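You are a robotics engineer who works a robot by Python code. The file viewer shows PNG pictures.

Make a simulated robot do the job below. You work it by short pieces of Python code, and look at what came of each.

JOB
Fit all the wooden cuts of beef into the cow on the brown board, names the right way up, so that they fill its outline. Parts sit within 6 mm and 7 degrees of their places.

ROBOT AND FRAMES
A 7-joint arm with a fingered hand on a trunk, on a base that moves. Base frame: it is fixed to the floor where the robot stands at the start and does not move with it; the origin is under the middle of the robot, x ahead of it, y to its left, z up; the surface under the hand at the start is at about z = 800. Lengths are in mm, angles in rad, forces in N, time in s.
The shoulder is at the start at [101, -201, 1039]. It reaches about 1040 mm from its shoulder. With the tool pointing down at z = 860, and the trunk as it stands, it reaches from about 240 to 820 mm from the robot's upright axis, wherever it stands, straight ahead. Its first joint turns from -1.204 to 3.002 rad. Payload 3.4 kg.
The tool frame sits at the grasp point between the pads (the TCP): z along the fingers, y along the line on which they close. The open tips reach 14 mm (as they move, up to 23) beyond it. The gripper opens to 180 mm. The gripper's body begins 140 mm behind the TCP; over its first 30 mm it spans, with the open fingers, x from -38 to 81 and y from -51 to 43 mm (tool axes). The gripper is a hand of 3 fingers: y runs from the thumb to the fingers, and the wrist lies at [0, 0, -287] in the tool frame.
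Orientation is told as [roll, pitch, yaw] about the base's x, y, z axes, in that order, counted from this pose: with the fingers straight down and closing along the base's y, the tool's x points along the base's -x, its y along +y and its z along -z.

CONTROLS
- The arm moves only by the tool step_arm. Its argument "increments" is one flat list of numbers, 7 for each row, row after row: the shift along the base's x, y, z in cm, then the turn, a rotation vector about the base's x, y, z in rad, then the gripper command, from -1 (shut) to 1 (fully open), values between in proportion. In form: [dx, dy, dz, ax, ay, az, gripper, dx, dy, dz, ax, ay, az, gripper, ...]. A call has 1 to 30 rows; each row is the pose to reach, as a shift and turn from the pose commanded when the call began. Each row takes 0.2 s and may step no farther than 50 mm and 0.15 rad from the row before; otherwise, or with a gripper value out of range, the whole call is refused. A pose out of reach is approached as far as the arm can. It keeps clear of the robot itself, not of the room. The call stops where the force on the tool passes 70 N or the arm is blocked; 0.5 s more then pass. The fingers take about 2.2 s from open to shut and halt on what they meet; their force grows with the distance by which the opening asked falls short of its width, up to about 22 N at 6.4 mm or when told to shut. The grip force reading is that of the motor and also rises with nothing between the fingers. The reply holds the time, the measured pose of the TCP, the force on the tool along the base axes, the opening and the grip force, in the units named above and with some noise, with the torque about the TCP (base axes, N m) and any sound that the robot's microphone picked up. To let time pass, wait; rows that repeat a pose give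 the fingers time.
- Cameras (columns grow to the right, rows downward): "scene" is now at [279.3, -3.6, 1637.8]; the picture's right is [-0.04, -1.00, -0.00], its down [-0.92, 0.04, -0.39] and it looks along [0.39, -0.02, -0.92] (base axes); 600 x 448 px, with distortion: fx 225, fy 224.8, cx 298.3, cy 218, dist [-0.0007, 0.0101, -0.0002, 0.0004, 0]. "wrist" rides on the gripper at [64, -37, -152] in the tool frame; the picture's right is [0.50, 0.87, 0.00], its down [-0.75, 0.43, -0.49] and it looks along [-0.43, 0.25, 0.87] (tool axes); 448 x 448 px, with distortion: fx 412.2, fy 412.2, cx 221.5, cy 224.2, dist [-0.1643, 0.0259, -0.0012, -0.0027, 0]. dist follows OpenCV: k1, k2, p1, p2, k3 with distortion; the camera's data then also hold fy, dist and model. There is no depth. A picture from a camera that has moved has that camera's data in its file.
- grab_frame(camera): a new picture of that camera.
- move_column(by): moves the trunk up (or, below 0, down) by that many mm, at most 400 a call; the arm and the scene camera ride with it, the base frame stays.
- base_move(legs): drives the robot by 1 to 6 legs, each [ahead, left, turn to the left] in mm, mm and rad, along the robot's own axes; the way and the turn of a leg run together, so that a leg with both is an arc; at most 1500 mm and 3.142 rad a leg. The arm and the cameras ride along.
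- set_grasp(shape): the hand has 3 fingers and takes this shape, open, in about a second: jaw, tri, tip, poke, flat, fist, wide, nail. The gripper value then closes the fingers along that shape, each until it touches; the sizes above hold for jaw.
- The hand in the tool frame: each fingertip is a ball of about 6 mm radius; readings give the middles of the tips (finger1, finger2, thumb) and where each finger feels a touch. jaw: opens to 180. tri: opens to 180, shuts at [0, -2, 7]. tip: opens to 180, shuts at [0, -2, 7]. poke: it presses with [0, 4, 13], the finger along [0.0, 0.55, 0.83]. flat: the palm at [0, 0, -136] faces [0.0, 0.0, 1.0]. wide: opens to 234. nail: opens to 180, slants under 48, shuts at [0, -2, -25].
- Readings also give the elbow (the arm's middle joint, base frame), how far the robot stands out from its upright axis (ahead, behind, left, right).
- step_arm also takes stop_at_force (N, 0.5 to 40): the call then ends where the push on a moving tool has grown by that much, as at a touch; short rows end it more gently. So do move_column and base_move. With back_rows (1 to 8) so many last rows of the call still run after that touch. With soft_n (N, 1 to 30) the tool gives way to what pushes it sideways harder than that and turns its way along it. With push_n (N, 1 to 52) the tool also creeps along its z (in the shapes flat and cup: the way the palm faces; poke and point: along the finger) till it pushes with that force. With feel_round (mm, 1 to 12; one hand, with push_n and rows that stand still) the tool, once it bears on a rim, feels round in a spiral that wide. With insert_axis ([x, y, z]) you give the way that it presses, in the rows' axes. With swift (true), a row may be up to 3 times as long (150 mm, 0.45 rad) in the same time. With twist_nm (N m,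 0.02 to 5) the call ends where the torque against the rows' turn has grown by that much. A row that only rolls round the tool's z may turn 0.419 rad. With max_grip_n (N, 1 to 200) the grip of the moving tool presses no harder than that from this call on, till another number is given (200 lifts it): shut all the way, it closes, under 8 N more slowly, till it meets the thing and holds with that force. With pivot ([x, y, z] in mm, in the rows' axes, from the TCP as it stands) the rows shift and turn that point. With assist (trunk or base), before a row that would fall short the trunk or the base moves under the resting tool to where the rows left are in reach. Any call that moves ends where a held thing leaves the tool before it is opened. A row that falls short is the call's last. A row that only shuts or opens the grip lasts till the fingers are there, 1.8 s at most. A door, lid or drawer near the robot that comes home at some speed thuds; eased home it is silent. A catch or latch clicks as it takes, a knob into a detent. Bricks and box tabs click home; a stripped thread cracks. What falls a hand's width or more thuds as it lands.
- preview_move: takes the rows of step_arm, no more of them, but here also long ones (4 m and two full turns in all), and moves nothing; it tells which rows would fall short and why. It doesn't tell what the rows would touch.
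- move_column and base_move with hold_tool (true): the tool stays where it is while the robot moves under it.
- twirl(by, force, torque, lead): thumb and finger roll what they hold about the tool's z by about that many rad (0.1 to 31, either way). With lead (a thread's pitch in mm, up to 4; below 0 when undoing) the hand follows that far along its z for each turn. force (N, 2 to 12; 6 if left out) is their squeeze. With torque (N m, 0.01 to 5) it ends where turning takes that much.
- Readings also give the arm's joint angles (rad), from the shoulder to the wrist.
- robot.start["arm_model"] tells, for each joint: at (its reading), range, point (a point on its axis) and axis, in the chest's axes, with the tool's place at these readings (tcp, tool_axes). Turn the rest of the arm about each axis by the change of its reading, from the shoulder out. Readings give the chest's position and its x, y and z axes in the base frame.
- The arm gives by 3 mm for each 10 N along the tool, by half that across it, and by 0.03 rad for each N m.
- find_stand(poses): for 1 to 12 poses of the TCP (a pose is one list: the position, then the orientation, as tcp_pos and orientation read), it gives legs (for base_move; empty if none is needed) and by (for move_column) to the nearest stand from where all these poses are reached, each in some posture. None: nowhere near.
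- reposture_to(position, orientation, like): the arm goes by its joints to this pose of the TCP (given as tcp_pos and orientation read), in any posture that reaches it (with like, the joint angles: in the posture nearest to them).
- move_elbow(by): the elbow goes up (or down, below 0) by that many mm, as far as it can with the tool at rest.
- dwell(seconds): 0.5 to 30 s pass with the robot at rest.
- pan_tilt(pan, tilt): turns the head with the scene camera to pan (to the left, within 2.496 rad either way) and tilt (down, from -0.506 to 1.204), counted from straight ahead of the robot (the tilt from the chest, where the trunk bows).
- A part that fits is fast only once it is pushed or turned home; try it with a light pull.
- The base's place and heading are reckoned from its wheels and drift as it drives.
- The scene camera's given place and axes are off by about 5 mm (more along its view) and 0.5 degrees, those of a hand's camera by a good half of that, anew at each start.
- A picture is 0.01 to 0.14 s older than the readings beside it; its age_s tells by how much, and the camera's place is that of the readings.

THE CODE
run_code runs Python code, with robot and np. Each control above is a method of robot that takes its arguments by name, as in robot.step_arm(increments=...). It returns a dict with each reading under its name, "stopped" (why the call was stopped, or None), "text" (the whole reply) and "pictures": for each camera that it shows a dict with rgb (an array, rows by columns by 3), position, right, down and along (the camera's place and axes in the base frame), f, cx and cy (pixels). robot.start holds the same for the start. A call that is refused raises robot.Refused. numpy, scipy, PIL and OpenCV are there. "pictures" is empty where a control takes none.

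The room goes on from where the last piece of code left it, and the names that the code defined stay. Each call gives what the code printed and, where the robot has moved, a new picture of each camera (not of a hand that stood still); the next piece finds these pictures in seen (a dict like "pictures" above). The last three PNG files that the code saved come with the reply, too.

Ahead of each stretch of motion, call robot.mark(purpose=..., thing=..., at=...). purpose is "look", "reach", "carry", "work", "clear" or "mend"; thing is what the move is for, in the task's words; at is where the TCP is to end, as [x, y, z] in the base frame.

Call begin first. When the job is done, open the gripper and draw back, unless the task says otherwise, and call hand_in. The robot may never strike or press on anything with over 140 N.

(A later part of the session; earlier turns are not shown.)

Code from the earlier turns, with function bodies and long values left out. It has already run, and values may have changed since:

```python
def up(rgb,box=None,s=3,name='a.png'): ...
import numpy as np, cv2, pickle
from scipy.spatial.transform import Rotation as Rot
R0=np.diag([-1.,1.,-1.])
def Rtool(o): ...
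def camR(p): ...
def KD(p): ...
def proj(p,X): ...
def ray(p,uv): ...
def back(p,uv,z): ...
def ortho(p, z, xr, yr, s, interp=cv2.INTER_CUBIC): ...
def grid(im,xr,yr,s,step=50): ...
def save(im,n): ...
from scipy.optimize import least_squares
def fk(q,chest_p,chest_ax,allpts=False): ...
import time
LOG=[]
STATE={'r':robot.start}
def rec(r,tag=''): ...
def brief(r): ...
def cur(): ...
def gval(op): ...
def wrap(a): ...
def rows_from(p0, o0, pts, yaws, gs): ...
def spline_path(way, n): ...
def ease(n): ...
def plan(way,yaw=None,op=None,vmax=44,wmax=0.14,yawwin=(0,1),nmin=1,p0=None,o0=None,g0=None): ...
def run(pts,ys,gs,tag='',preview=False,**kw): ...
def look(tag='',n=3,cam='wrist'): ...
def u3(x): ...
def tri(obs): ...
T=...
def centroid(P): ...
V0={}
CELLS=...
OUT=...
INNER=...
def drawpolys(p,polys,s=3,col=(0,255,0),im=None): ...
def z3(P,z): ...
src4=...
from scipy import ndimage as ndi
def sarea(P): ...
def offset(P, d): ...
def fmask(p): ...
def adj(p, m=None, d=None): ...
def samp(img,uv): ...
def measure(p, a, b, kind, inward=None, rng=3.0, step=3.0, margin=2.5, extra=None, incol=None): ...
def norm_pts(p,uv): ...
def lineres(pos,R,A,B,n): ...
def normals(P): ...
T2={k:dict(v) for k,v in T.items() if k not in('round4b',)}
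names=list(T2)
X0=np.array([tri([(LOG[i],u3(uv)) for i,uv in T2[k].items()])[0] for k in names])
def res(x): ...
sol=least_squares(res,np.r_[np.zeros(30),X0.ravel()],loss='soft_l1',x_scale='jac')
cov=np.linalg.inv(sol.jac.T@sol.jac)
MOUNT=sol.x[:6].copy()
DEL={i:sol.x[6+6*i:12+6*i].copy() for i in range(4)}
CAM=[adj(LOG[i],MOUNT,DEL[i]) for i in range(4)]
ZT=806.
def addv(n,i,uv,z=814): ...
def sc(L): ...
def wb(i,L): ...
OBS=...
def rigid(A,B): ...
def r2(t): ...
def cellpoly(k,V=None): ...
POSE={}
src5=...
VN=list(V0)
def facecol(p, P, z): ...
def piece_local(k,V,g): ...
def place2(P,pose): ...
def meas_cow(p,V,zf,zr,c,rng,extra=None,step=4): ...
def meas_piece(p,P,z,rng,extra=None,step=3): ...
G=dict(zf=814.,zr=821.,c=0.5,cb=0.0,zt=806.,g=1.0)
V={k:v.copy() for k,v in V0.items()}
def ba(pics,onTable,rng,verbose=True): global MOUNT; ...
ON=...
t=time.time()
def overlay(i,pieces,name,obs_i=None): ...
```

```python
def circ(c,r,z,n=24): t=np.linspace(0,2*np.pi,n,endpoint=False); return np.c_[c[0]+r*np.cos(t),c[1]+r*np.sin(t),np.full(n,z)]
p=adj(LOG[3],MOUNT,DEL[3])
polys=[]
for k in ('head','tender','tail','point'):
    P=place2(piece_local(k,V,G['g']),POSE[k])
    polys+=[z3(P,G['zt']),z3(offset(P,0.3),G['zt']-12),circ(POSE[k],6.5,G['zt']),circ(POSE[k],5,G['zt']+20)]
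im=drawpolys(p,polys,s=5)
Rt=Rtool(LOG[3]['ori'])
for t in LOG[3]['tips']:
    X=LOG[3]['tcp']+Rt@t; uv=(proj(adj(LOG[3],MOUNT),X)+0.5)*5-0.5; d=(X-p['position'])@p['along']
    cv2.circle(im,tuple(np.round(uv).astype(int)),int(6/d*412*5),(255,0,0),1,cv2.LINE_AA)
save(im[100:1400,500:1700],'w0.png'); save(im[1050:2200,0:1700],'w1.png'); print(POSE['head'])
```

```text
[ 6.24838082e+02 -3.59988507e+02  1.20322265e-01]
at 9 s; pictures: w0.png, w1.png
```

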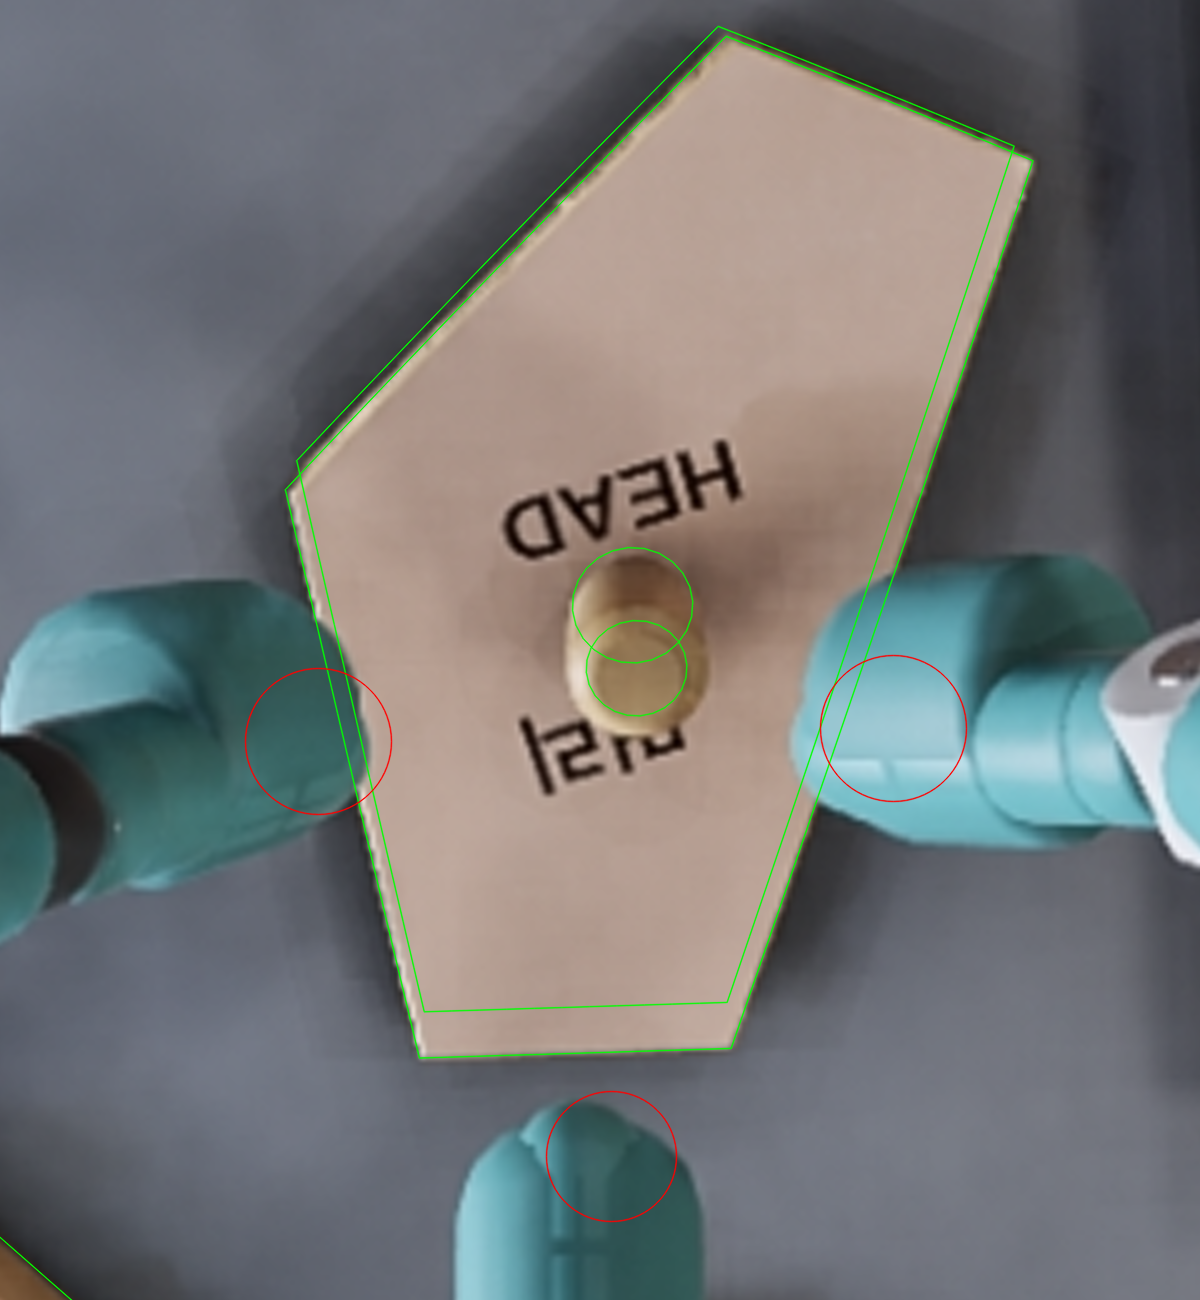

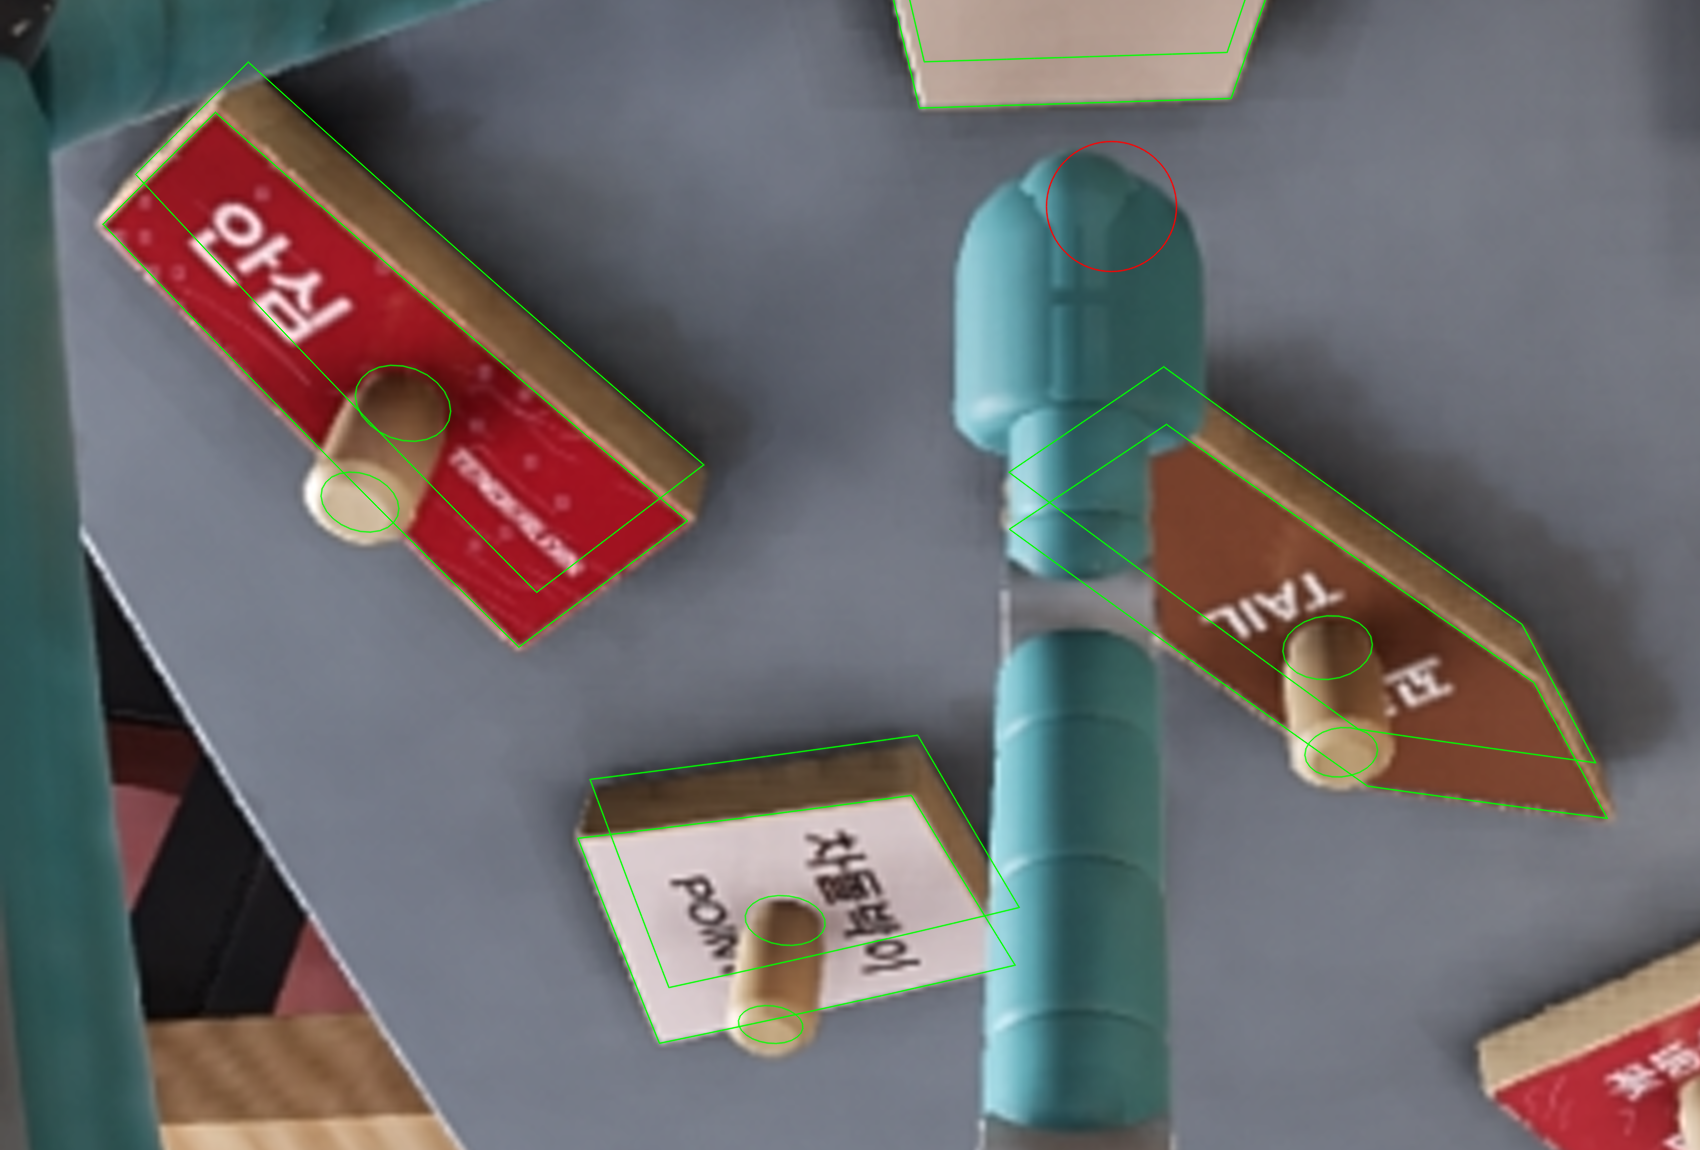

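```python
def offset(P,d):
    P=np.asarray(P,float)[:,:2]; E=np.r_[P[1:],P[:1]]-P; E=E/np.hypot(E[:,0],E[:,1])[:,None]
    sg=np.sign((P[:,0]*E[:,1]*0).sum()+sarea(P)); N=np.c_[E[:,1],-E[:,0]]*sg; M=np.r_[N[-1:],N[:-1]]
    return P+(N+M)*(d/(1+(N*M).sum(1)))[:,None]
def sarea(P): P=np.asarray(P); Q=np.concatenate([P[1:],P[:1]]); return 0.5*(P[:,0]*Q[:,1]-Q[:,0]*P[:,1]).sum()
def centroid(P):
    P=np.asarray(P)[:,:2]; Q=np.concatenate([P[1:],P[:1]]); c=P[:,0]*Q[:,1]-Q[:,0]*P[:,1]
    return ((P+Q)*c[:,None]).sum(0)/(3*c.sum())
NOMP=np.mean([Rtool(l['ori']).T@(l['position']-l['tcp']) for l in LOG],0)
NOMR=Rot.from_matrix([Rtool(l['ori']).T@camR(l) for l in LOG]).mean().as_matrix()
print(NOMP,NOMR.T.round(4))
def toolcam(m):
    q={k:LOG[0][k] for k in('f','fy','cx','cy','dist')}; q['position']=NOMP; q['right'],q['down'],q['along']=NOMR.T; return adj(q,m)
TIPOBS=[(LOG[3]['tips'][j],(np.array(uv)+[500,100]+0.5)/5-0.5) for j,uv in ((2,(295,745)),(0,(866,738)),(1,(578,1165)))]
print([ (proj(toolcam(MOUNT),t)-uv).round(1) for t,uv in TIPOBS])
def ba(pics,onTable,rng,verbose=True,nfev=8,sdt=0.8,sdr=0.003):
    global MOUNT
    PN=sorted({k for i in pics for k in onTable[i]}); GN=list(G)
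    obs=[]
    for ii,i in enumerate(pics):
        DEL.setdefault(i,np.zeros(6))
        p=adj(LOG[i],MOUNT,DEL[i]); LOG[i]['fm']=fmask(p)
        if LOG[i].get('usecow',True):
            for kind,key,uv in meas_cow(p,V,G['zf'],G['zr'],G['c'],rng,extra=LOG[i].get('extra')): obs.append((ii,kind,key,norm_pts(p,uv),uv))
        for k in onTable[i]:
            for e,uv in meas_piece(p,place2(piece_local(k,V,G['g']),POSE[k]),G['zt'],rng,extra=LOG[i].get('extra')): obs.append((ii,'top',(k,e),norm_pts(p,uv),uv))
    x0=np.r_[MOUNT,np.concatenate([DEL[i] for i in pics]),[G[k] for k in GN],np.concatenate([V[n] for n in VN]),np.concatenate([POSE[k] for k in PN])]
    a=6+6*len(pics); b=a+len(GN); c=b+2*len(VN)
    idx=np.concatenate([np.full(len(o[3]),j) for j,o in enumerate(obs)]); NP=np.concatenate([o[3] for o in obs]); pi=np.array([o[0] for o in obs])
    W=np.concatenate([np.full(len(o[3]),(1/0.25)/np.sqrt(max(1,len(o[3])/5))*(0.6 if o[1] in('rimfar','base') else 1)) for o in obs])
    P0=np.array([LOG[i]['position'] for i in pics]); RR=np.array([camR(LOG[i]) for i in pics])
    nv=len(VN); no=len(OUT); vi={n:j for j,n in enumerate(VN)}; oi=[vi[n] for n in OUT]
    st={}; n=nv+3*no
    for k in PN: st[k]=n; n+=len(CELLS[k])
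    ia=[];ib=[]
    for ii,kind,key,_,_ in obs:
        if kind=='in': ia.append(vi[key[0]]);ib.append(vi[key[1]])
        elif kind=='top': ia.append(st[key[0]]+key[1]);ib.append(st[key[0]]+(key[1]+1)%len(CELLS[key[0]]))
        else: o=nv+no*{'base':0,'rim':1,'rimfar':2}[kind]; ia.append(o+key);ib.append(o+(key+1)%no)
    def unpack(x):
        return x[:6],x[6:a].reshape(-1,6),dict(zip(GN,x[a:b])),dict(zip(VN,x[b:c].reshape(-1,2))),dict(zip(PN,x[c:].reshape(-1,3)))
    def raw(x):
        m,D,g,v,po=unpack(x); VV=x[b:c].reshape(-1,2)
        pos=P0+RR@m[:3]+D[:,:3]; R=Rot.from_rotvec(D[:,3:]).as_matrix()@RR@Rot.from_rotvec(m[3:]).as_matrix()
        O=VV[oi]
        X=np.concatenate([z3(VV,g['zf']),z3(offset(O,g['cb']),g['zf']),z3(offset(O,g['c']),g['zr']),z3(offset(O,g['cf']),g['zr'])]+[z3(place2(piece_local(k,v,g['g']),po[k]),g['zt']) for k in PN])
        l=np.cross(np.einsum('ij,ijk->ik',X[ia]-pos[pi],R[pi]),np.einsum('ij,ijk->ik',X[ib]-pos[pi],R[pi])); l/=np.linalg.norm(l[:,:2],axis=1)[:,None]
        return 412.2*(l[idx]*NP).sum(1)
    TT=np.array([t for t,uv in TIPOBS]); TU=np.array([uv for t,uv in TIPOBS])
    def res(x):
        m,D,g,v,po=unpack(x); r=raw(x)
        r=np.sign(r)*np.sqrt(0.25*np.log1p(r*r/0.25)) if rng<3.5 else np.sign(r)*np.sqrt(2*np.log1p(r*r/2))
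        return np.r_[r*W,m[:3]/3,m[3:]/0.005,(D[:,:3]/sdt).ravel(),(D[:,3:]/sdr).ravel(),(x[a:]-x0[a:])/np.r_[np.full(c-a,5.),np.tile([5,5,0.1],len(PN))],(proj(toolcam(m),TT)-TU).ravel()/1.0]
    x=x0.copy(); h=np.r_[np.tile([1e-3]*3+[1e-6]*3,len(pics)+1),np.full(c-a,1e-3),np.tile([1e-3,1e-3,1e-5],len(PN))]
    for it in range(nfev):
        r0=raw(x); s2=0.25 if rng<3.5 else 2.; w=W/np.sqrt(1+r0*r0/s2)
        def rs(y):
            m,D,g,v,po=unpack(y)
            return np.r_[raw(y)*w,m[:3]/3,m[3:]/0.005,(D[:,:3]/sdt).ravel(),(D[:,3:]/sdr).ravel(),(y[a:]-x0[a:])/np.r_[np.full(c-a,5.),np.tile([5,5,0.1],len(PN))],(proj(toolcam(m),TT)-TU).ravel()/1.0]
        f=rs(x)
        if it%4==0:
            J=np.stack([(rs(x+np.eye(len(x))[j]*h[j])-f)/h[j] for j in range(len(x))],1); J[:len(w)]/=w[:,None]
        Jw=J.copy(); Jw[:len(w)]*=w[:,None]; Hh=Jw.T@Jw
        x=x-np.linalg.solve(Hh,Jw.T@f)
    m,D,g,v,po=unpack(x); MOUNT=m.copy()
    for i,d in zip(pics,D): DEL[i]=d.copy()
    G.update({k:float(y) for k,y in g.items()}); V.update({k:y.copy() for k,y in v.items()}); POSE.update({k:y.copy() for k,y in po.items()})
    r=raw(x); sd=np.sqrt(np.diag(np.linalg.inv(Hh)))
    if verbose:
        print('n',len(r),'med',np.median(np.abs(r)).round(3),'mount',m.round(4),'sd',sd[:6].round(4)); print({k:round(float(y),2) for k,y in g.items()},sd[a:b].round(2)); print(D.round(4))
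    return obs,r,idx
np.set_printoptions(suppress=True,linewidth=160)
G['cf']=0.3
t=time.time()
for rng in (4,3): obs,r,idx=ba([0,1,2,3],ON,rng); print(time.time()-t)
print(POSE['head'],LOG[3]['tcp'])
```

```text
[  63.1748723   -37.16865427 -151.74355691] [[ 5.002e-01  8.659e-01  4.000e-04]
 [-7.536e-01  4.356e-01 -4.923e-01]
 [-4.265e-01  2.460e-01  8.704e-01]]
[array([ 4.3, -0.7]), array([ 4.9, -2. ]), array([ 6.2, -1.9])]
n 2751 med 0.204 mount [ 2.0136 -3.0713 -1.2747  0.0012  0.0053  0.0074] sd [0.3418 0.3819 1.0883 0.0016 0.0016 0.0018]
{'zf': 811.64, 'zr': 820.96, 'c': -0.09, 'cb': -0.26, 'zt': 806.44, 'g': 0.94, 'cf': 0.85} [1.16 1.18 0.12 0.09 1.16 0.03 0.22]
[[ 0.002  -0.8715 -0.8297  0.0008 -0.0049  0.0041]
 [ 0.2096 -0.3706  0.2948  0.0012 -0.0015 -0.0024]
 [-0.0327  0.2156 -0.2711 -0.0005  0.0037 -0.0023]
 [ 0.3164 -0.9364  0.8705  0.0007  0.0024 -0.0045]]
3.251466989517212
n 2755 med 0.154 mount [ 2.035  -3.1227 -0.9769  0.0011  0.0058  0.007 ] sd [0.3452 0.3844 1.0892 0.0016 0.0016 0.0018]
{'zf': 811.73, 'zr': 820.34, 'c': -0.36, 'cb': -0.12, 'zt': 806.7, 'g': 0.99, 'cf': 1.3} [1.16 1.19 0.14 0.1  1.17 0.03 0.26]
[[-0.1694 -0.1278 -0.4505  0.0001 -0.0045  0.0032]
 [ 0.1922 -0.2896  0.3971  0.0014 -0.0015 -0.0018]
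 [-0.04    0.0274 -0.7585  0.0011  0.003  -0.0013]
 [ 0.2159 -0.4803  0.8188  0.0018  0.0022 -0.0038]]
5.99743127822876
[ 624.62335501 -358.16643128    0.11907312] [ 631.3 -363.5  869.7]
at 9 s; pictures: none, as the robot has not moved
```

```python
src6=r'''
def tool_from_cam(p):
    tc=toolcam(MOUNT); Rt=camR(p)@camR(tc).T; return p['position']-Rt@tc['position'],Rt
def ori_of(Rt): return Rot.from_matrix(Rt@R0.T).as_euler('xyz')
def pose6(x): return x[:3],Rot.from_rotvec([x[3],x[4],0]).as_matrix()@Rot.from_rotvec([0,0,x[5]]).as_matrix()
def pts6(k,x,dz=0,g=None):
    t,R=pose6(x); return z3(piece_local(k,V,G['g'] if g is None else g),dz)@R.T+t
def meas_piece3(p,X,rng,extra=None,step=2):
    z=X[:,2].mean(); col=facecol(p,X[:,:2],z); M=[]
    if col is None: return M
    N=normals(X)
    for i in range(len(X)):
        uv=measure(p,X[i],X[(i+1)%len(X)],'face',inward=-N[i],rng=rng,step=step,incol=col,extra=extra,margin=2)
        if len(uv): M.append((i,uv))
    return M
def knobmask(p,cs,z):
    m=np.zeros((448,448),np.uint8)
    for c in cs:
        X=np.r_[circ(c,8.2,z+2),circ(c,8.6,z+20)]; cc=(X-p['position'])@camR(p)
        if (cc[:,2]<30).any() or (np.abs(cc[:,:2]/cc[:,2:])>0.9).any(): continue
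        cv2.fillConvexPoly(m,cv2.convexHull(np.round(proj(p,X)).astype(np.int32)),1)
    return m>0
def fit_piece(p,k,x0,sd,rngs=(8,5,3,2),extra=None,prior=None):
    # x=[x,y,ztop,rx,ry,theta]
    x=np.array(x0,float); pr=np.array(x0 if prior is None else prior,float); R=camR(p); sd=np.array(sd,float)
    for rng in rngs:
        ex=knobmask(p,[x[:2]],x[2]); ex=ex if extra is None else ex|extra
        M=meas_piece3(p,pts6(k,x),rng,ex)
        if not M: return x,dict(n=0,med=9,edges=[],sd=sd,M=M)
        e=np.concatenate([np.full(len(uv),i) for i,uv in M]); n=norm_pts(p,np.concatenate([uv for i,uv in M]))
        w=np.concatenate([np.full(len(uv),4/np.sqrt(max(1,len(uv)/5))) for i,uv in M]); s2=0.2 if rng<=3 else (rng/4)**2
        def raw(y): X=pts6(k,y); return lineres(p['position'],R,X[e],X[(e+1)%len(X)],n)
        for it in range(8):
            r=raw(x); ww=w/np.sqrt(1+r*r/(s2*(4 if it<2 else 1))); h=np.array([1e-3]*3+[1e-6]*3)
            J=np.stack([(raw(x+np.eye(6)[j]*h[j])-r)/h[j] for j in range(6)],1)
            A=np.r_[J*ww[:,None],np.diag(1/sd)]; f=np.r_[r*ww,(x-pr)/sd]; x=x-np.linalg.lstsq(A,f,rcond=None)[0]
    r=raw(x)
    return x,dict(n=len(r),med=round(float(np.median(np.abs(r))),2),edges=[(int(i),int((e==i).sum()),round(float(np.median(r[e==i])),2)) for i in np.unique(e)],sd=np.sqrt(np.diag(np.linalg.inv(A.T@A))).round(4),M=M)
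def cam(p): q=adj(p); q['fm']=fmask(p); return q
def show(p,polys,name,s=3,box=None,pts=None,cols=None):
    im=cv2.resize(np.ascontiguousarray(p['rgb']),None,fx=s,fy=s,interpolation=cv2.INTER_CUBIC)
    for j,P in enumerate(polys): im=drawpolys(p,[P],s=s,im=im,col=(0,255,0) if cols is None else cols[j])
    if pts is not None:
        for uv in pts: cv2.circle(im,tuple(np.round(((uv+0.5)*s-0.5)*16).astype(int)),20,(0,0,255),-1,cv2.LINE_AA,4)
    if box: im=im[box[1]*s:box[3]*s,box[0]*s:box[2]*s]
    save(im,name)
def rel(dlist,gs,rv=(0,0,0),fr=None,**kw):
    inc=[]; n=len(dlist)
    for i,(d,g) in enumerate(zip(dlist,gs)):
        f=(1 if fr is None else fr[i]); inc+=list(np.array(d,float)/10)+list(np.array(rv,float)*f)+[g]
    r=robot.step_arm(increments=[float(a) for a in inc],**kw); STATE['g']=gs[-1]; return rec(r)
'''
exec(src6)
p=cam(LOG[3]); x,info=fit_piece(p,'head',[*POSE['head'][:2],G['zt'],0,0,POSE['head'][2]],[5,5,1,.003,.003,.1])
tp,Rt=tool_from_cam(p); print(x,{a:b for a,b in info.items() if a!='M'},tp,ori_of(Rt))
d=np.array([x[0],x[1],x[2]+19])-tp; print(d)
r=rel([d*[.6,.6,.25],d*[1,1,.65],d*[1,1,.92],d],[gval(40),gval(36),gval(32),gval(30)]); brief(r)
p=cam(look('head_at',3))
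x2,info=fit_piece(p,'head',x,[5,5,1,.003,.003,.1]); tp,Rt=tool_from_cam(p); print(x2,{a:b for a,b in info.items() if a!='M'},tp,ori_of(Rt)); print('knob in tool',Rt.T@(x2[:3]-tp))
show(p,[pts6('head',x2),circ(x2,5,x2[2]+20)],'w.png',pts=np.concatenate([uv for i,uv in info['M']]))
```

```text
[ 624.83948541 -357.81896     806.26152913    0.00063702   -0.00080273    0.12401998] {'n': 115, 'med': 0.12, 'edges': [(0, 17, -0.01), (1, 21, 0.16), (2, 31, -0.25), (3, 15, 0.04), (4, 31, -0.03)], 'sd': array([0.051 , 0.0443, 0.196 , 0.0028, 0.0027, 0.0012])} [ 631.39309293 -363.66626226  869.51680715] [ 0.00153086 -0.00320551 -0.59306408]
[ -6.55360752   5.84730227 -44.25527802]
{'stopped': None, 'time_s': 10.0, 'tcp_pos': [624.9, -356.1, 826.3], 'orientation': [0.004, -0.006, -0.593], 'contact_force': [0.0, -0.3, 0.1], 'opening': 31.5, 'grip_force': 0.0, 'joint angles': [1.981, 1.101, -1.538, 1.878, 1.667, -1.696, -0.194], 'robot x, y, heading': [4.7, -0.0, 0.0]}
[ 626.6819406  -358.06474673  807.01570113    0.00357144   -0.00016774    0.12480712] {'n': 72, 'med': 0.23, 'edges': [(0, 6, -0.06), (1, 20, 0.21), (2, 22, -0.85), (3, 15, 0.09), (4, 9, -0.14)], 'sd': array([0.0584, 0.0441, 0.187 , 0.0028, 0.0026, 0.0012])} [ 625.84045887 -356.33135522  827.2333853 ] [ 0.00359485 -0.00381863 -0.59405005]
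knob in tool [-1.59032078 -1.03812778 20.22030319]
at 10 s; pictures: scene, wrist, w.png
```

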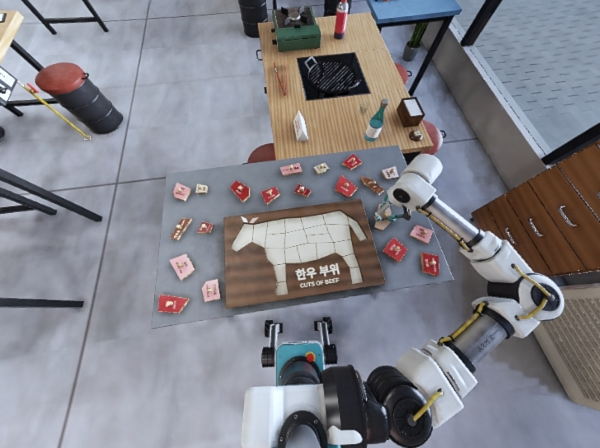

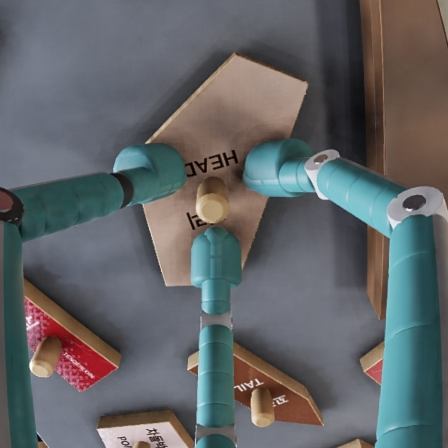

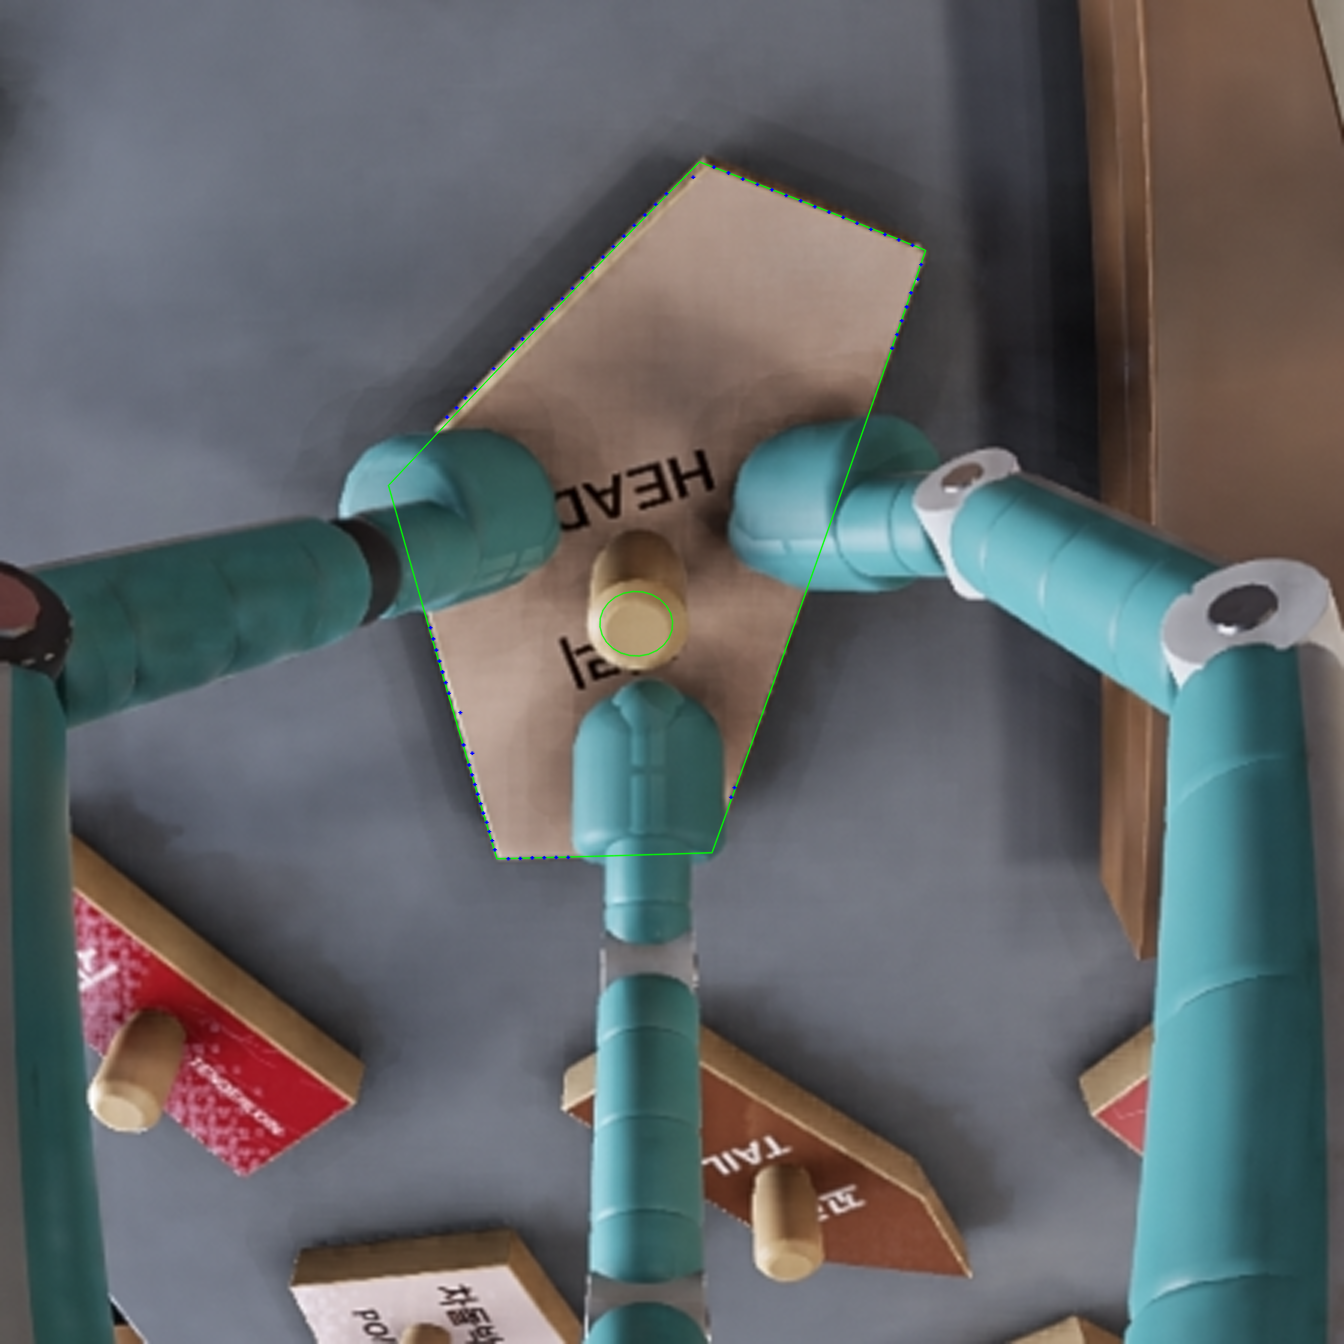

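```python
r=rel([(0,0,0)],[-1],max_grip_n=14); print(r['text'])
p=cam(look('head_grip',3))
x3,info=fit_piece(p,'head',x2,[5,5,1,.02,.02,.1]); tp,Rt=tool_from_cam(p); print(x3,{a:b for a,b in info.items() if a!='M'},tp,ori_of(Rt)); print('knob in tool',Rt.T@(x3[:3]-tp))
show(p,[pts6('head',x3),circ(x3,5,x3[2]+20)],'w.png',pts=np.concatenate([uv for i,uv in info['M']]))
```

```text
time_s: 11.4
tcp_pos: [624.9, -356.0, 826.2]
orientation: [0.004, -0.004, -0.593]
contact_force: [0.5, 0.7, -0.1]
mean force: [-0.1, 0.16, 0.24]
torque: [0.02, 0.0, 0.03]
opening: 11.5
grip_force: 14.1
shape: jaw
fingertips: [[8.7, 4.2, 6.8], [-7.7, 4.8, 7.0], [0.1, -10.9, 5.9]]
touch: [[5.7, 4.4, 7.9], [-5.0, 2.4, 6.6], [0.0, -6.8, 5.7]]
joint angles: [1.981, 1.101, -1.538, 1.878, 1.667, -1.696, -0.195]
elbow: [299.6, -530.3, 1071.5]
joints allow a turn about the tool's z of: [3.142, -2.793]
trunk travel left (down, up): [-150.0, 392.0]
robot x, y, heading: [4.7, -0.0, 0.0]
stands out: [690.0, 256.0, 239.0, 609.0]
chest position: [85.2, -5.8, 1045.4]
chest axes: [[0.9617, 0.0014, -0.2742], [0.0, 1.0, 0.0052], [0.2742, -0.005, 0.9617]]
head pan, tilt: [-0.042, 1.164]
[ 627.42144475 -357.9285572   807.30356759    0.04323231   -0.01322648    0.12008362] {'n': 93, 'med': 0.18, 'edges': [(0, 8, -0.25), (1, 21, 0.18), (2, 29, -0.25), (3, 15, 0.06), (4, 20, 0.08)], 'sd': array([0.062 , 0.0451, 0.2542, 0.0071, 0.0052, 0.0013])} [ 625.74223261 -356.33908582  827.08277036] [ 0.00364952 -0.00299156 -0.59384265]
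knob in tool [-2.22193321 -0.44995193 19.784428  ]
at 11 s; pictures: scene, wrist, w.png
```

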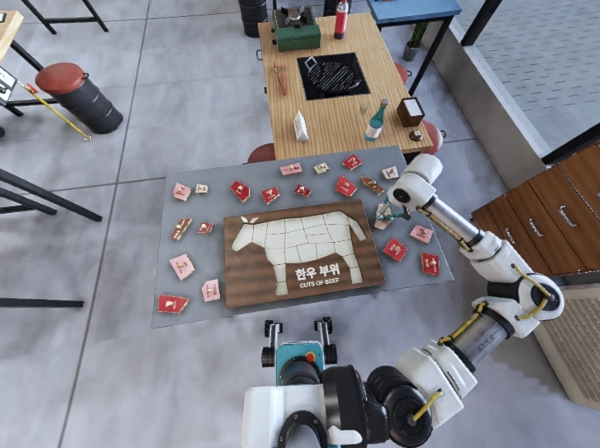

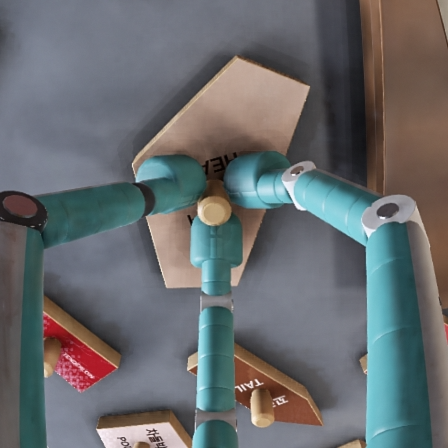

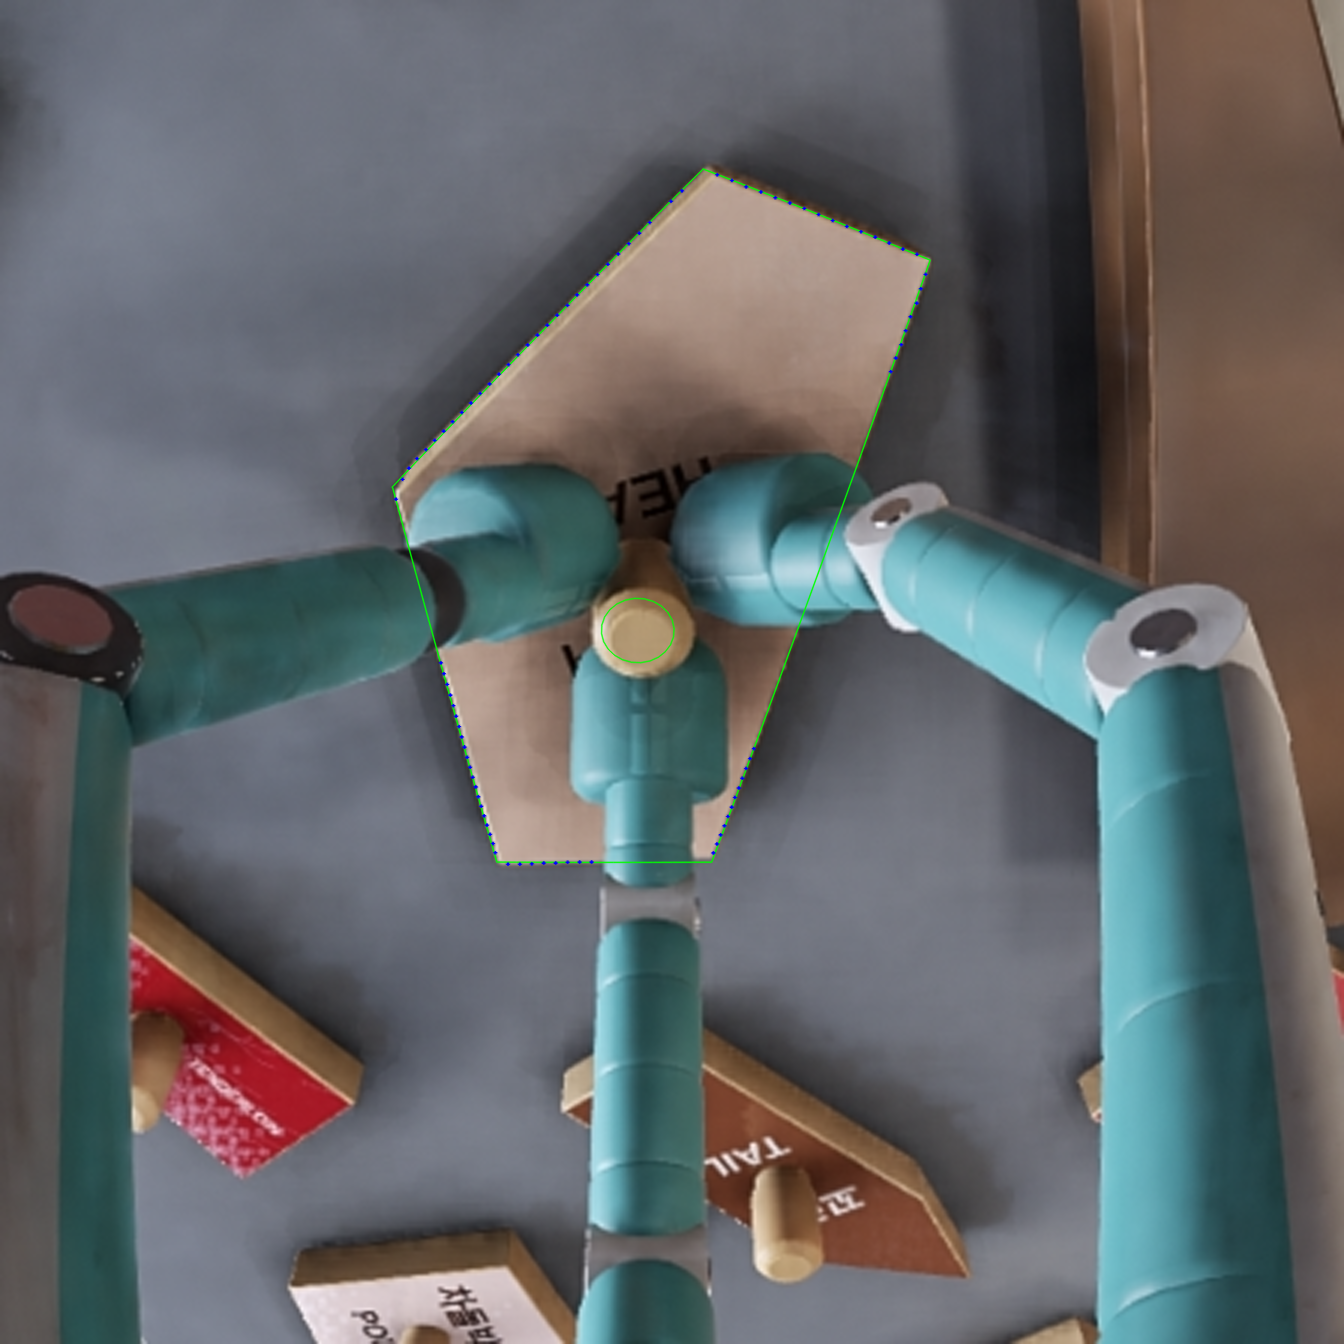

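```python
q=look('head_grip2',8)
up(q['rgb'],(20,290,140,410),10,'w0.png'); up(q['rgb'],(120,40,330,190),7,'w1.png'); up(q['rgb'],(170,330,400,448),6,'w2.png')
```

```text
at 11 s; pictures: w0.png, w1.png, w2.png
```

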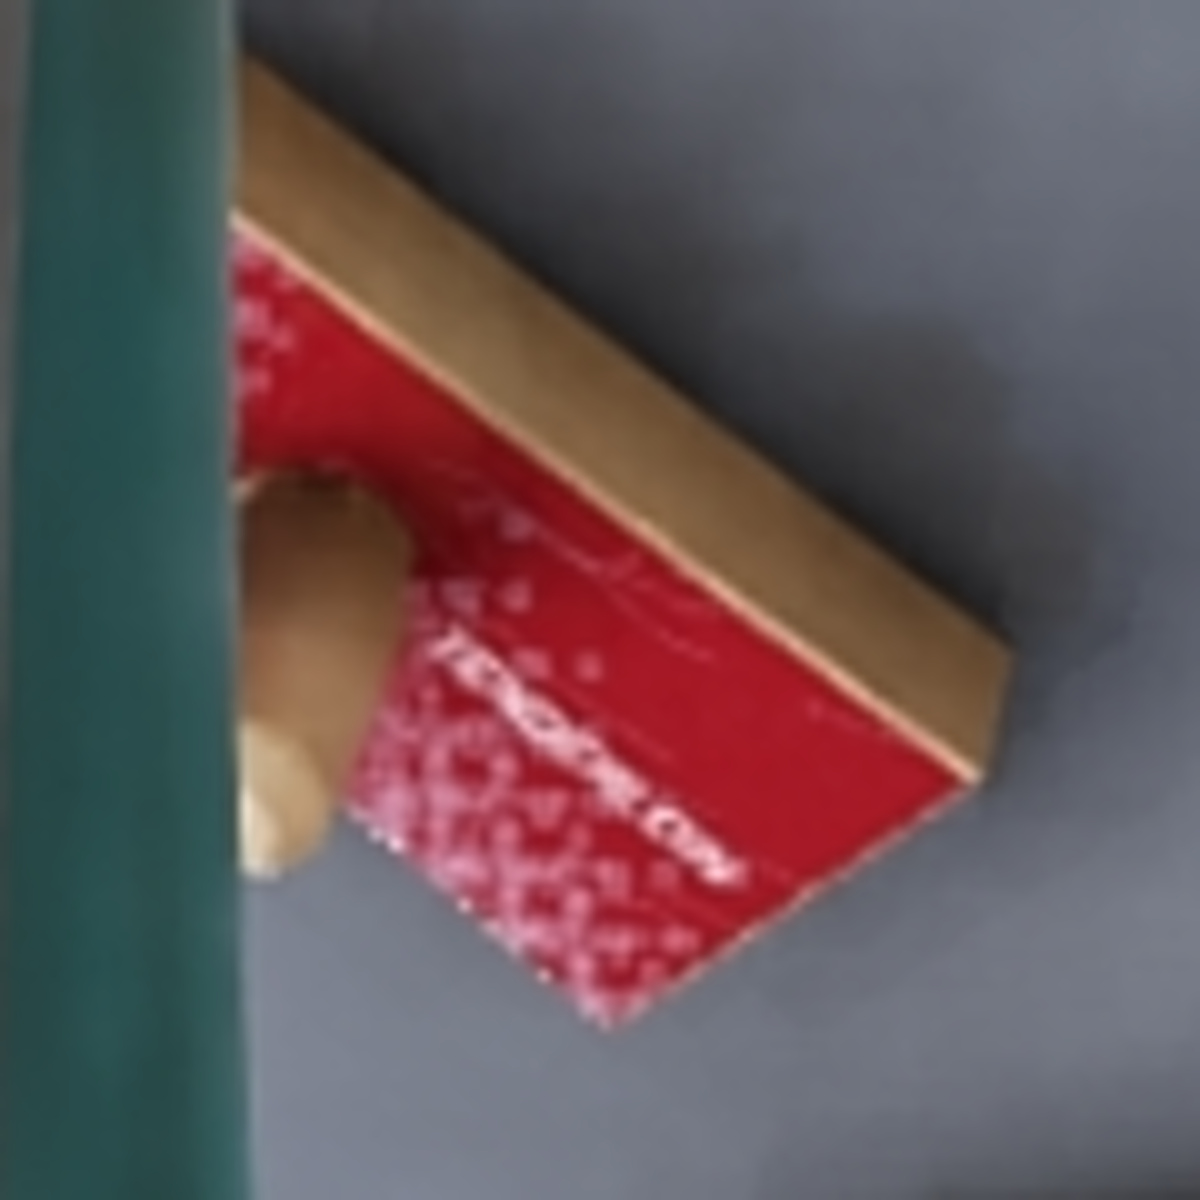

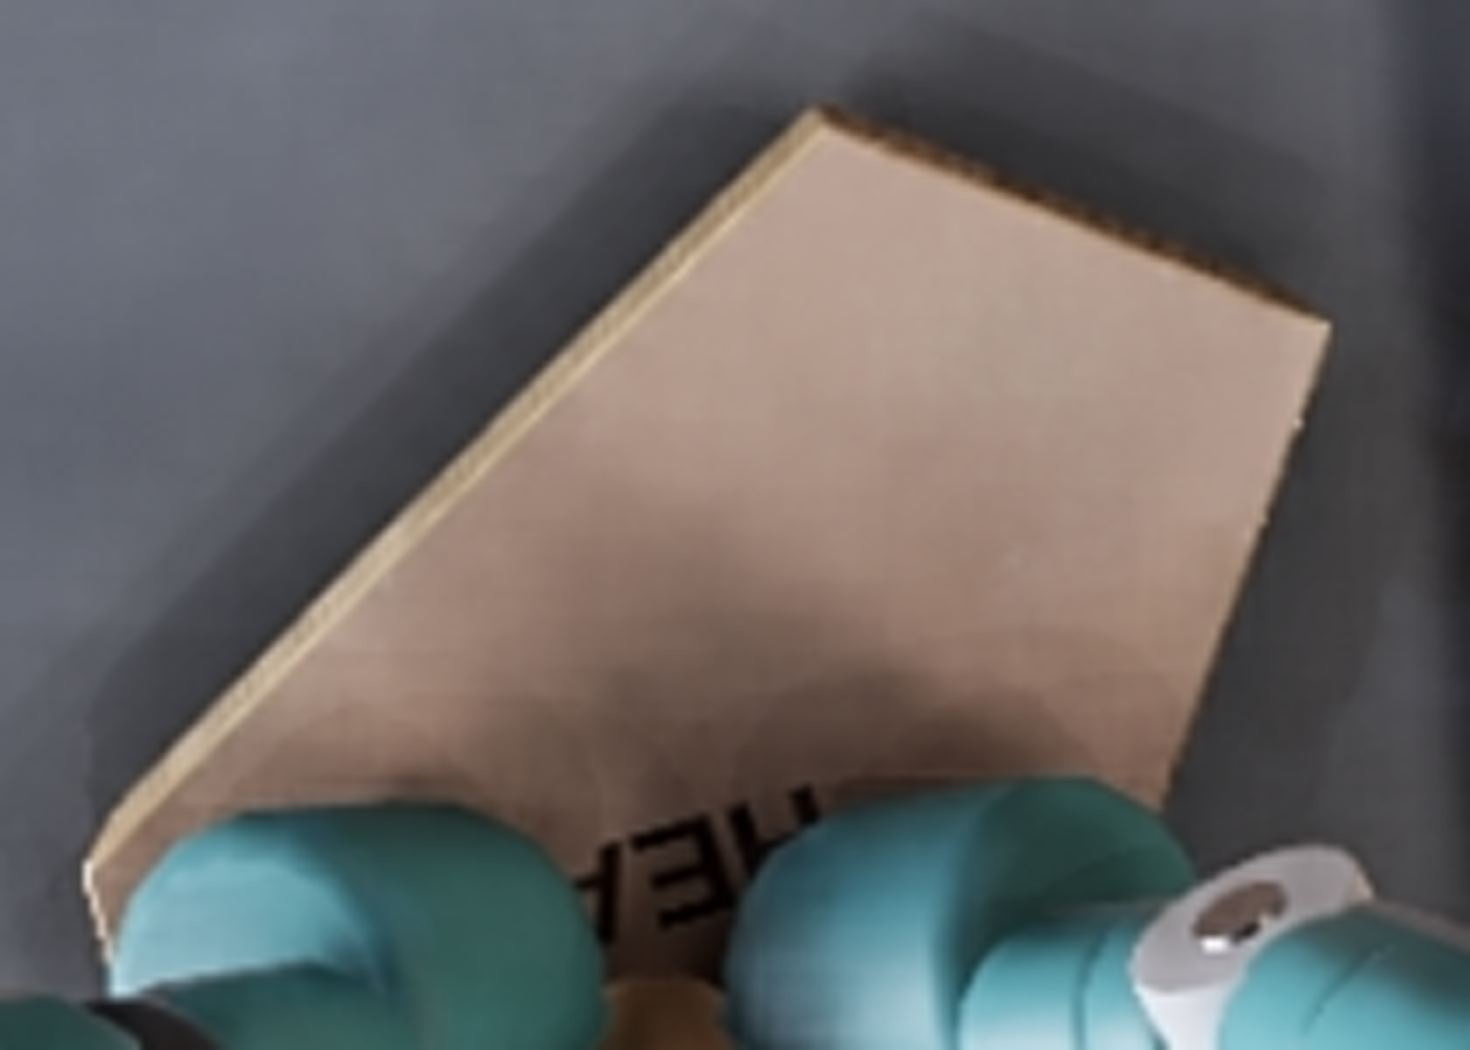

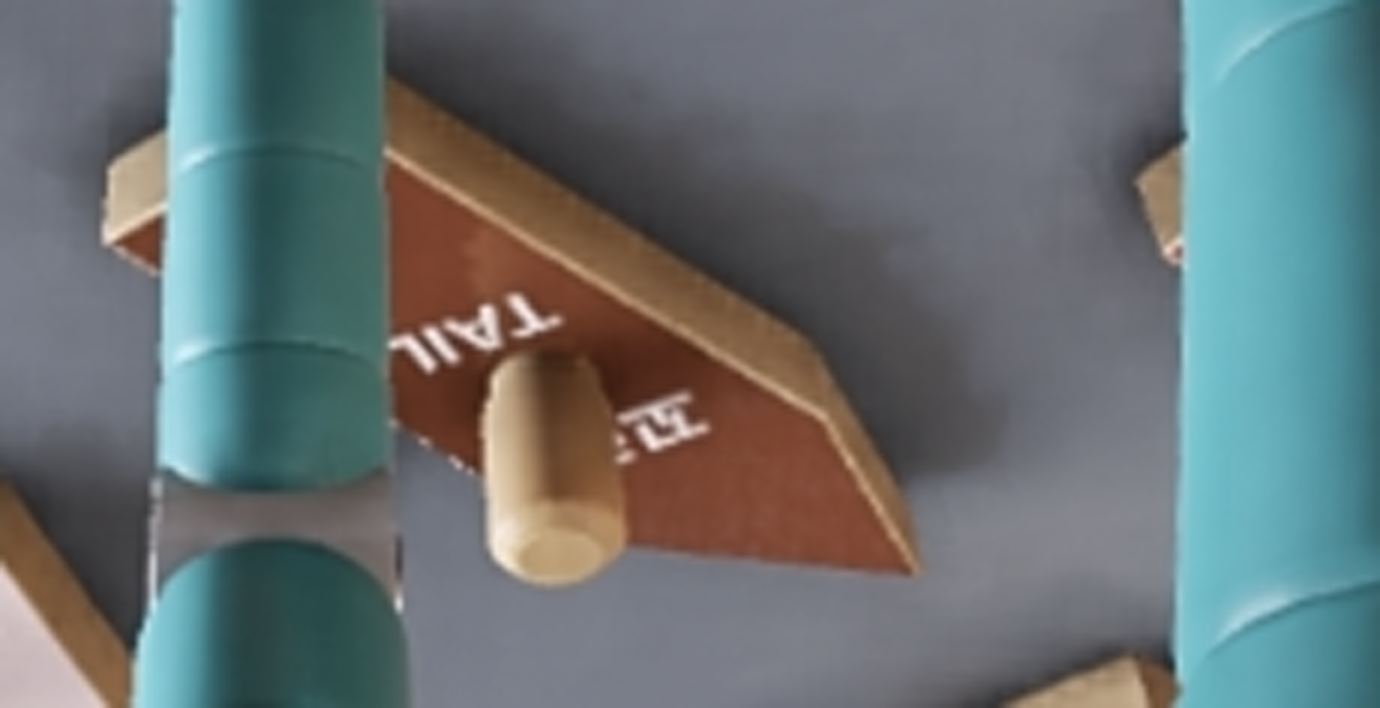

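```python
p=cam(LOG[-1])
def profile(p,a,b,inward,s=np.arange(-8,8.1,1.0),t=np.linspace(0.2,0.8,30)):
    X=a+(b-a)*t[:,None]; uv=proj(p,X); T=proj(p,X+(b-a)*0.01)-uv; T/=np.linalg.norm(T,axis=1)[:,None]; N=np.c_[-T[:,1],T[:,0]]
    N=-N*np.sign(((proj(p,X+np.r_[inward,0]*0.5)-uv)*N).sum(1))[:,None]
    ok=~fmask(p)[np.round(uv[:,1]).astype(int),np.round(uv[:,0]).astype(int)]
    return np.median(samp(p['rgb'].astype(np.float32),uv[ok,None]+N[ok,None]*s[None,:,None]),0)
X=pts6('head',x3); N=normals(X)
for i in range(5):
    mid=(X[i]+X[(i+1)%5])/2; w=((p['position'][:2]-mid[:2])@N[i])/(p['position'][2]-mid[2])
    print(i,round(w,2)); print(profile(p,X[i],X[(i+1)%5],-N[i],t=np.linspace(0.05,0.95,50)).round(0).astype(int).T)
p=cam(LOG[3]); 
for k in ('tender',):
    x,info=fit_piece(p,k,[*POSE[k][:2],G['zt'],0,0,POSE[k][2]],[5,5,1,.003,.003,.1]); X=pts6(k,x); N=normals(X); print(x,info['edges'])
    for i in range(4):
        mid=(X[i]+X[(i+1)%4])/2; w=((p['position'][:2]-mid[:2])@N[i])/(p['position'][2]-mid[2])
        print(i,round(w,2)); print(profile(p,X[i],X[(i+1)%4],-N[i],s=np.arange(-4,15,1.),t=np.linspace(0.05,0.95,50)).round(0).astype(int).T)
```

```text
0 -0.79
[[185 184 185 185 187 189 189 190 154 105  94  94  95  94  94  96  99]
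 [160 160 161 162 164 165 167 169 140 100  95  96  98  98  98 100 103]
 [148 148 148 149 152 153 155 159 134 100 100 105 107 107 107 109 112]]
1 -0.28
[[183 183 184 183 183 181 190 196 117  64  63  66  67  70  75  77  78]
 [159 160 160 160 159 159 171 183 111  63  65  69  69  72  77  79  80]
 [147 148 147 148 147 146 157 172 107  66  71  76  77  80  84  86  87]]
2 0.11
[[166 167 168 171 185 186 180 176 129  73  58  60  61  63  64  64  66]
 [141 142 144 148 164 165 159 158 116  66  57  60  62  63  64  65  67]
 [128 130 130 130 141 140 135 137 103  63  59  64  67  68  69  70  72]]
3 0.1
[[181 182 183 183 184 185 186 174 131  87  71  60  52  51  52  54  54]
 [158 159 159 160 160 161 161 148 106  65  55  50  48  50  51  53  54]
 [146 146 147 147 147 147 145 129  85  48  44  45  47  51  53  55  56]]
4 -0.26
[[137 143 149 154 158 162 163 156 111  67  56  56  56  57  58  59  60]
 [110 114 120 127 132 134 137 132  94  58  53  55  55  56  57  58  59]
 [ 98  99 106 111 117 118 119 115  82  53  52  57  57  58  60  60  62]]
[ 720.16124331 -462.51088012  805.90919777    0.00098283   -0.00008697    1.97853102] [(0, 38, 0.05), (1, 17, -0.0), (2, 31, 0.07), (3, 11, 0.01)]
0 0.77
[[155 156 151 143 161 180 138 119 118 116 112 108 104 101  89  60  42  41  45]
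 [ 22  23  23  30  77 123  99  88  87  85  82  79  76  74  68  48  37  40  45]
 [ 34  34  32  32  67 101  71  58  58  57  54  52  49  50  49  38  35  42  47]]
1 -0.49
[[160 160 156 148 149 139 110  98  97  98  99 101 102 103 105 106 106 106 107]
 [ 20  19  20  27  62  93  97  98 100 101 103 104 105 107 108 109 110 110 110]
 [ 34  33  32  35  66  97 102 106 109 110 112 113 115 116 118 119 120 121 121]]
2 -0.86
[[160 159 155 147 164 167 122 109 108 109 112 113 114 116 116 116 116 116 118]
 [ 25  27  27  36  85 125 112 111 113 114 116 118 119 121 122 122 121 122 123]
 [ 38  38  38  43  91 129 119 120 124 125 128 130 131 133 134 134 133 134 135]]
3 0.11
[[148 147 140 136 180 227 202 129  79  76  82  87  94  97  99 101 103  90  74]
 [ 23  23  24  40 116 190 182 119  75  78  86  95 102 105 106 110 113 111 103]
 [ 33  33  31  39 106 171 163 110  74  84  95 103 110 113 116 122 122 120 108]]
at 11 s; pictures: none, as the robot has not moved
```

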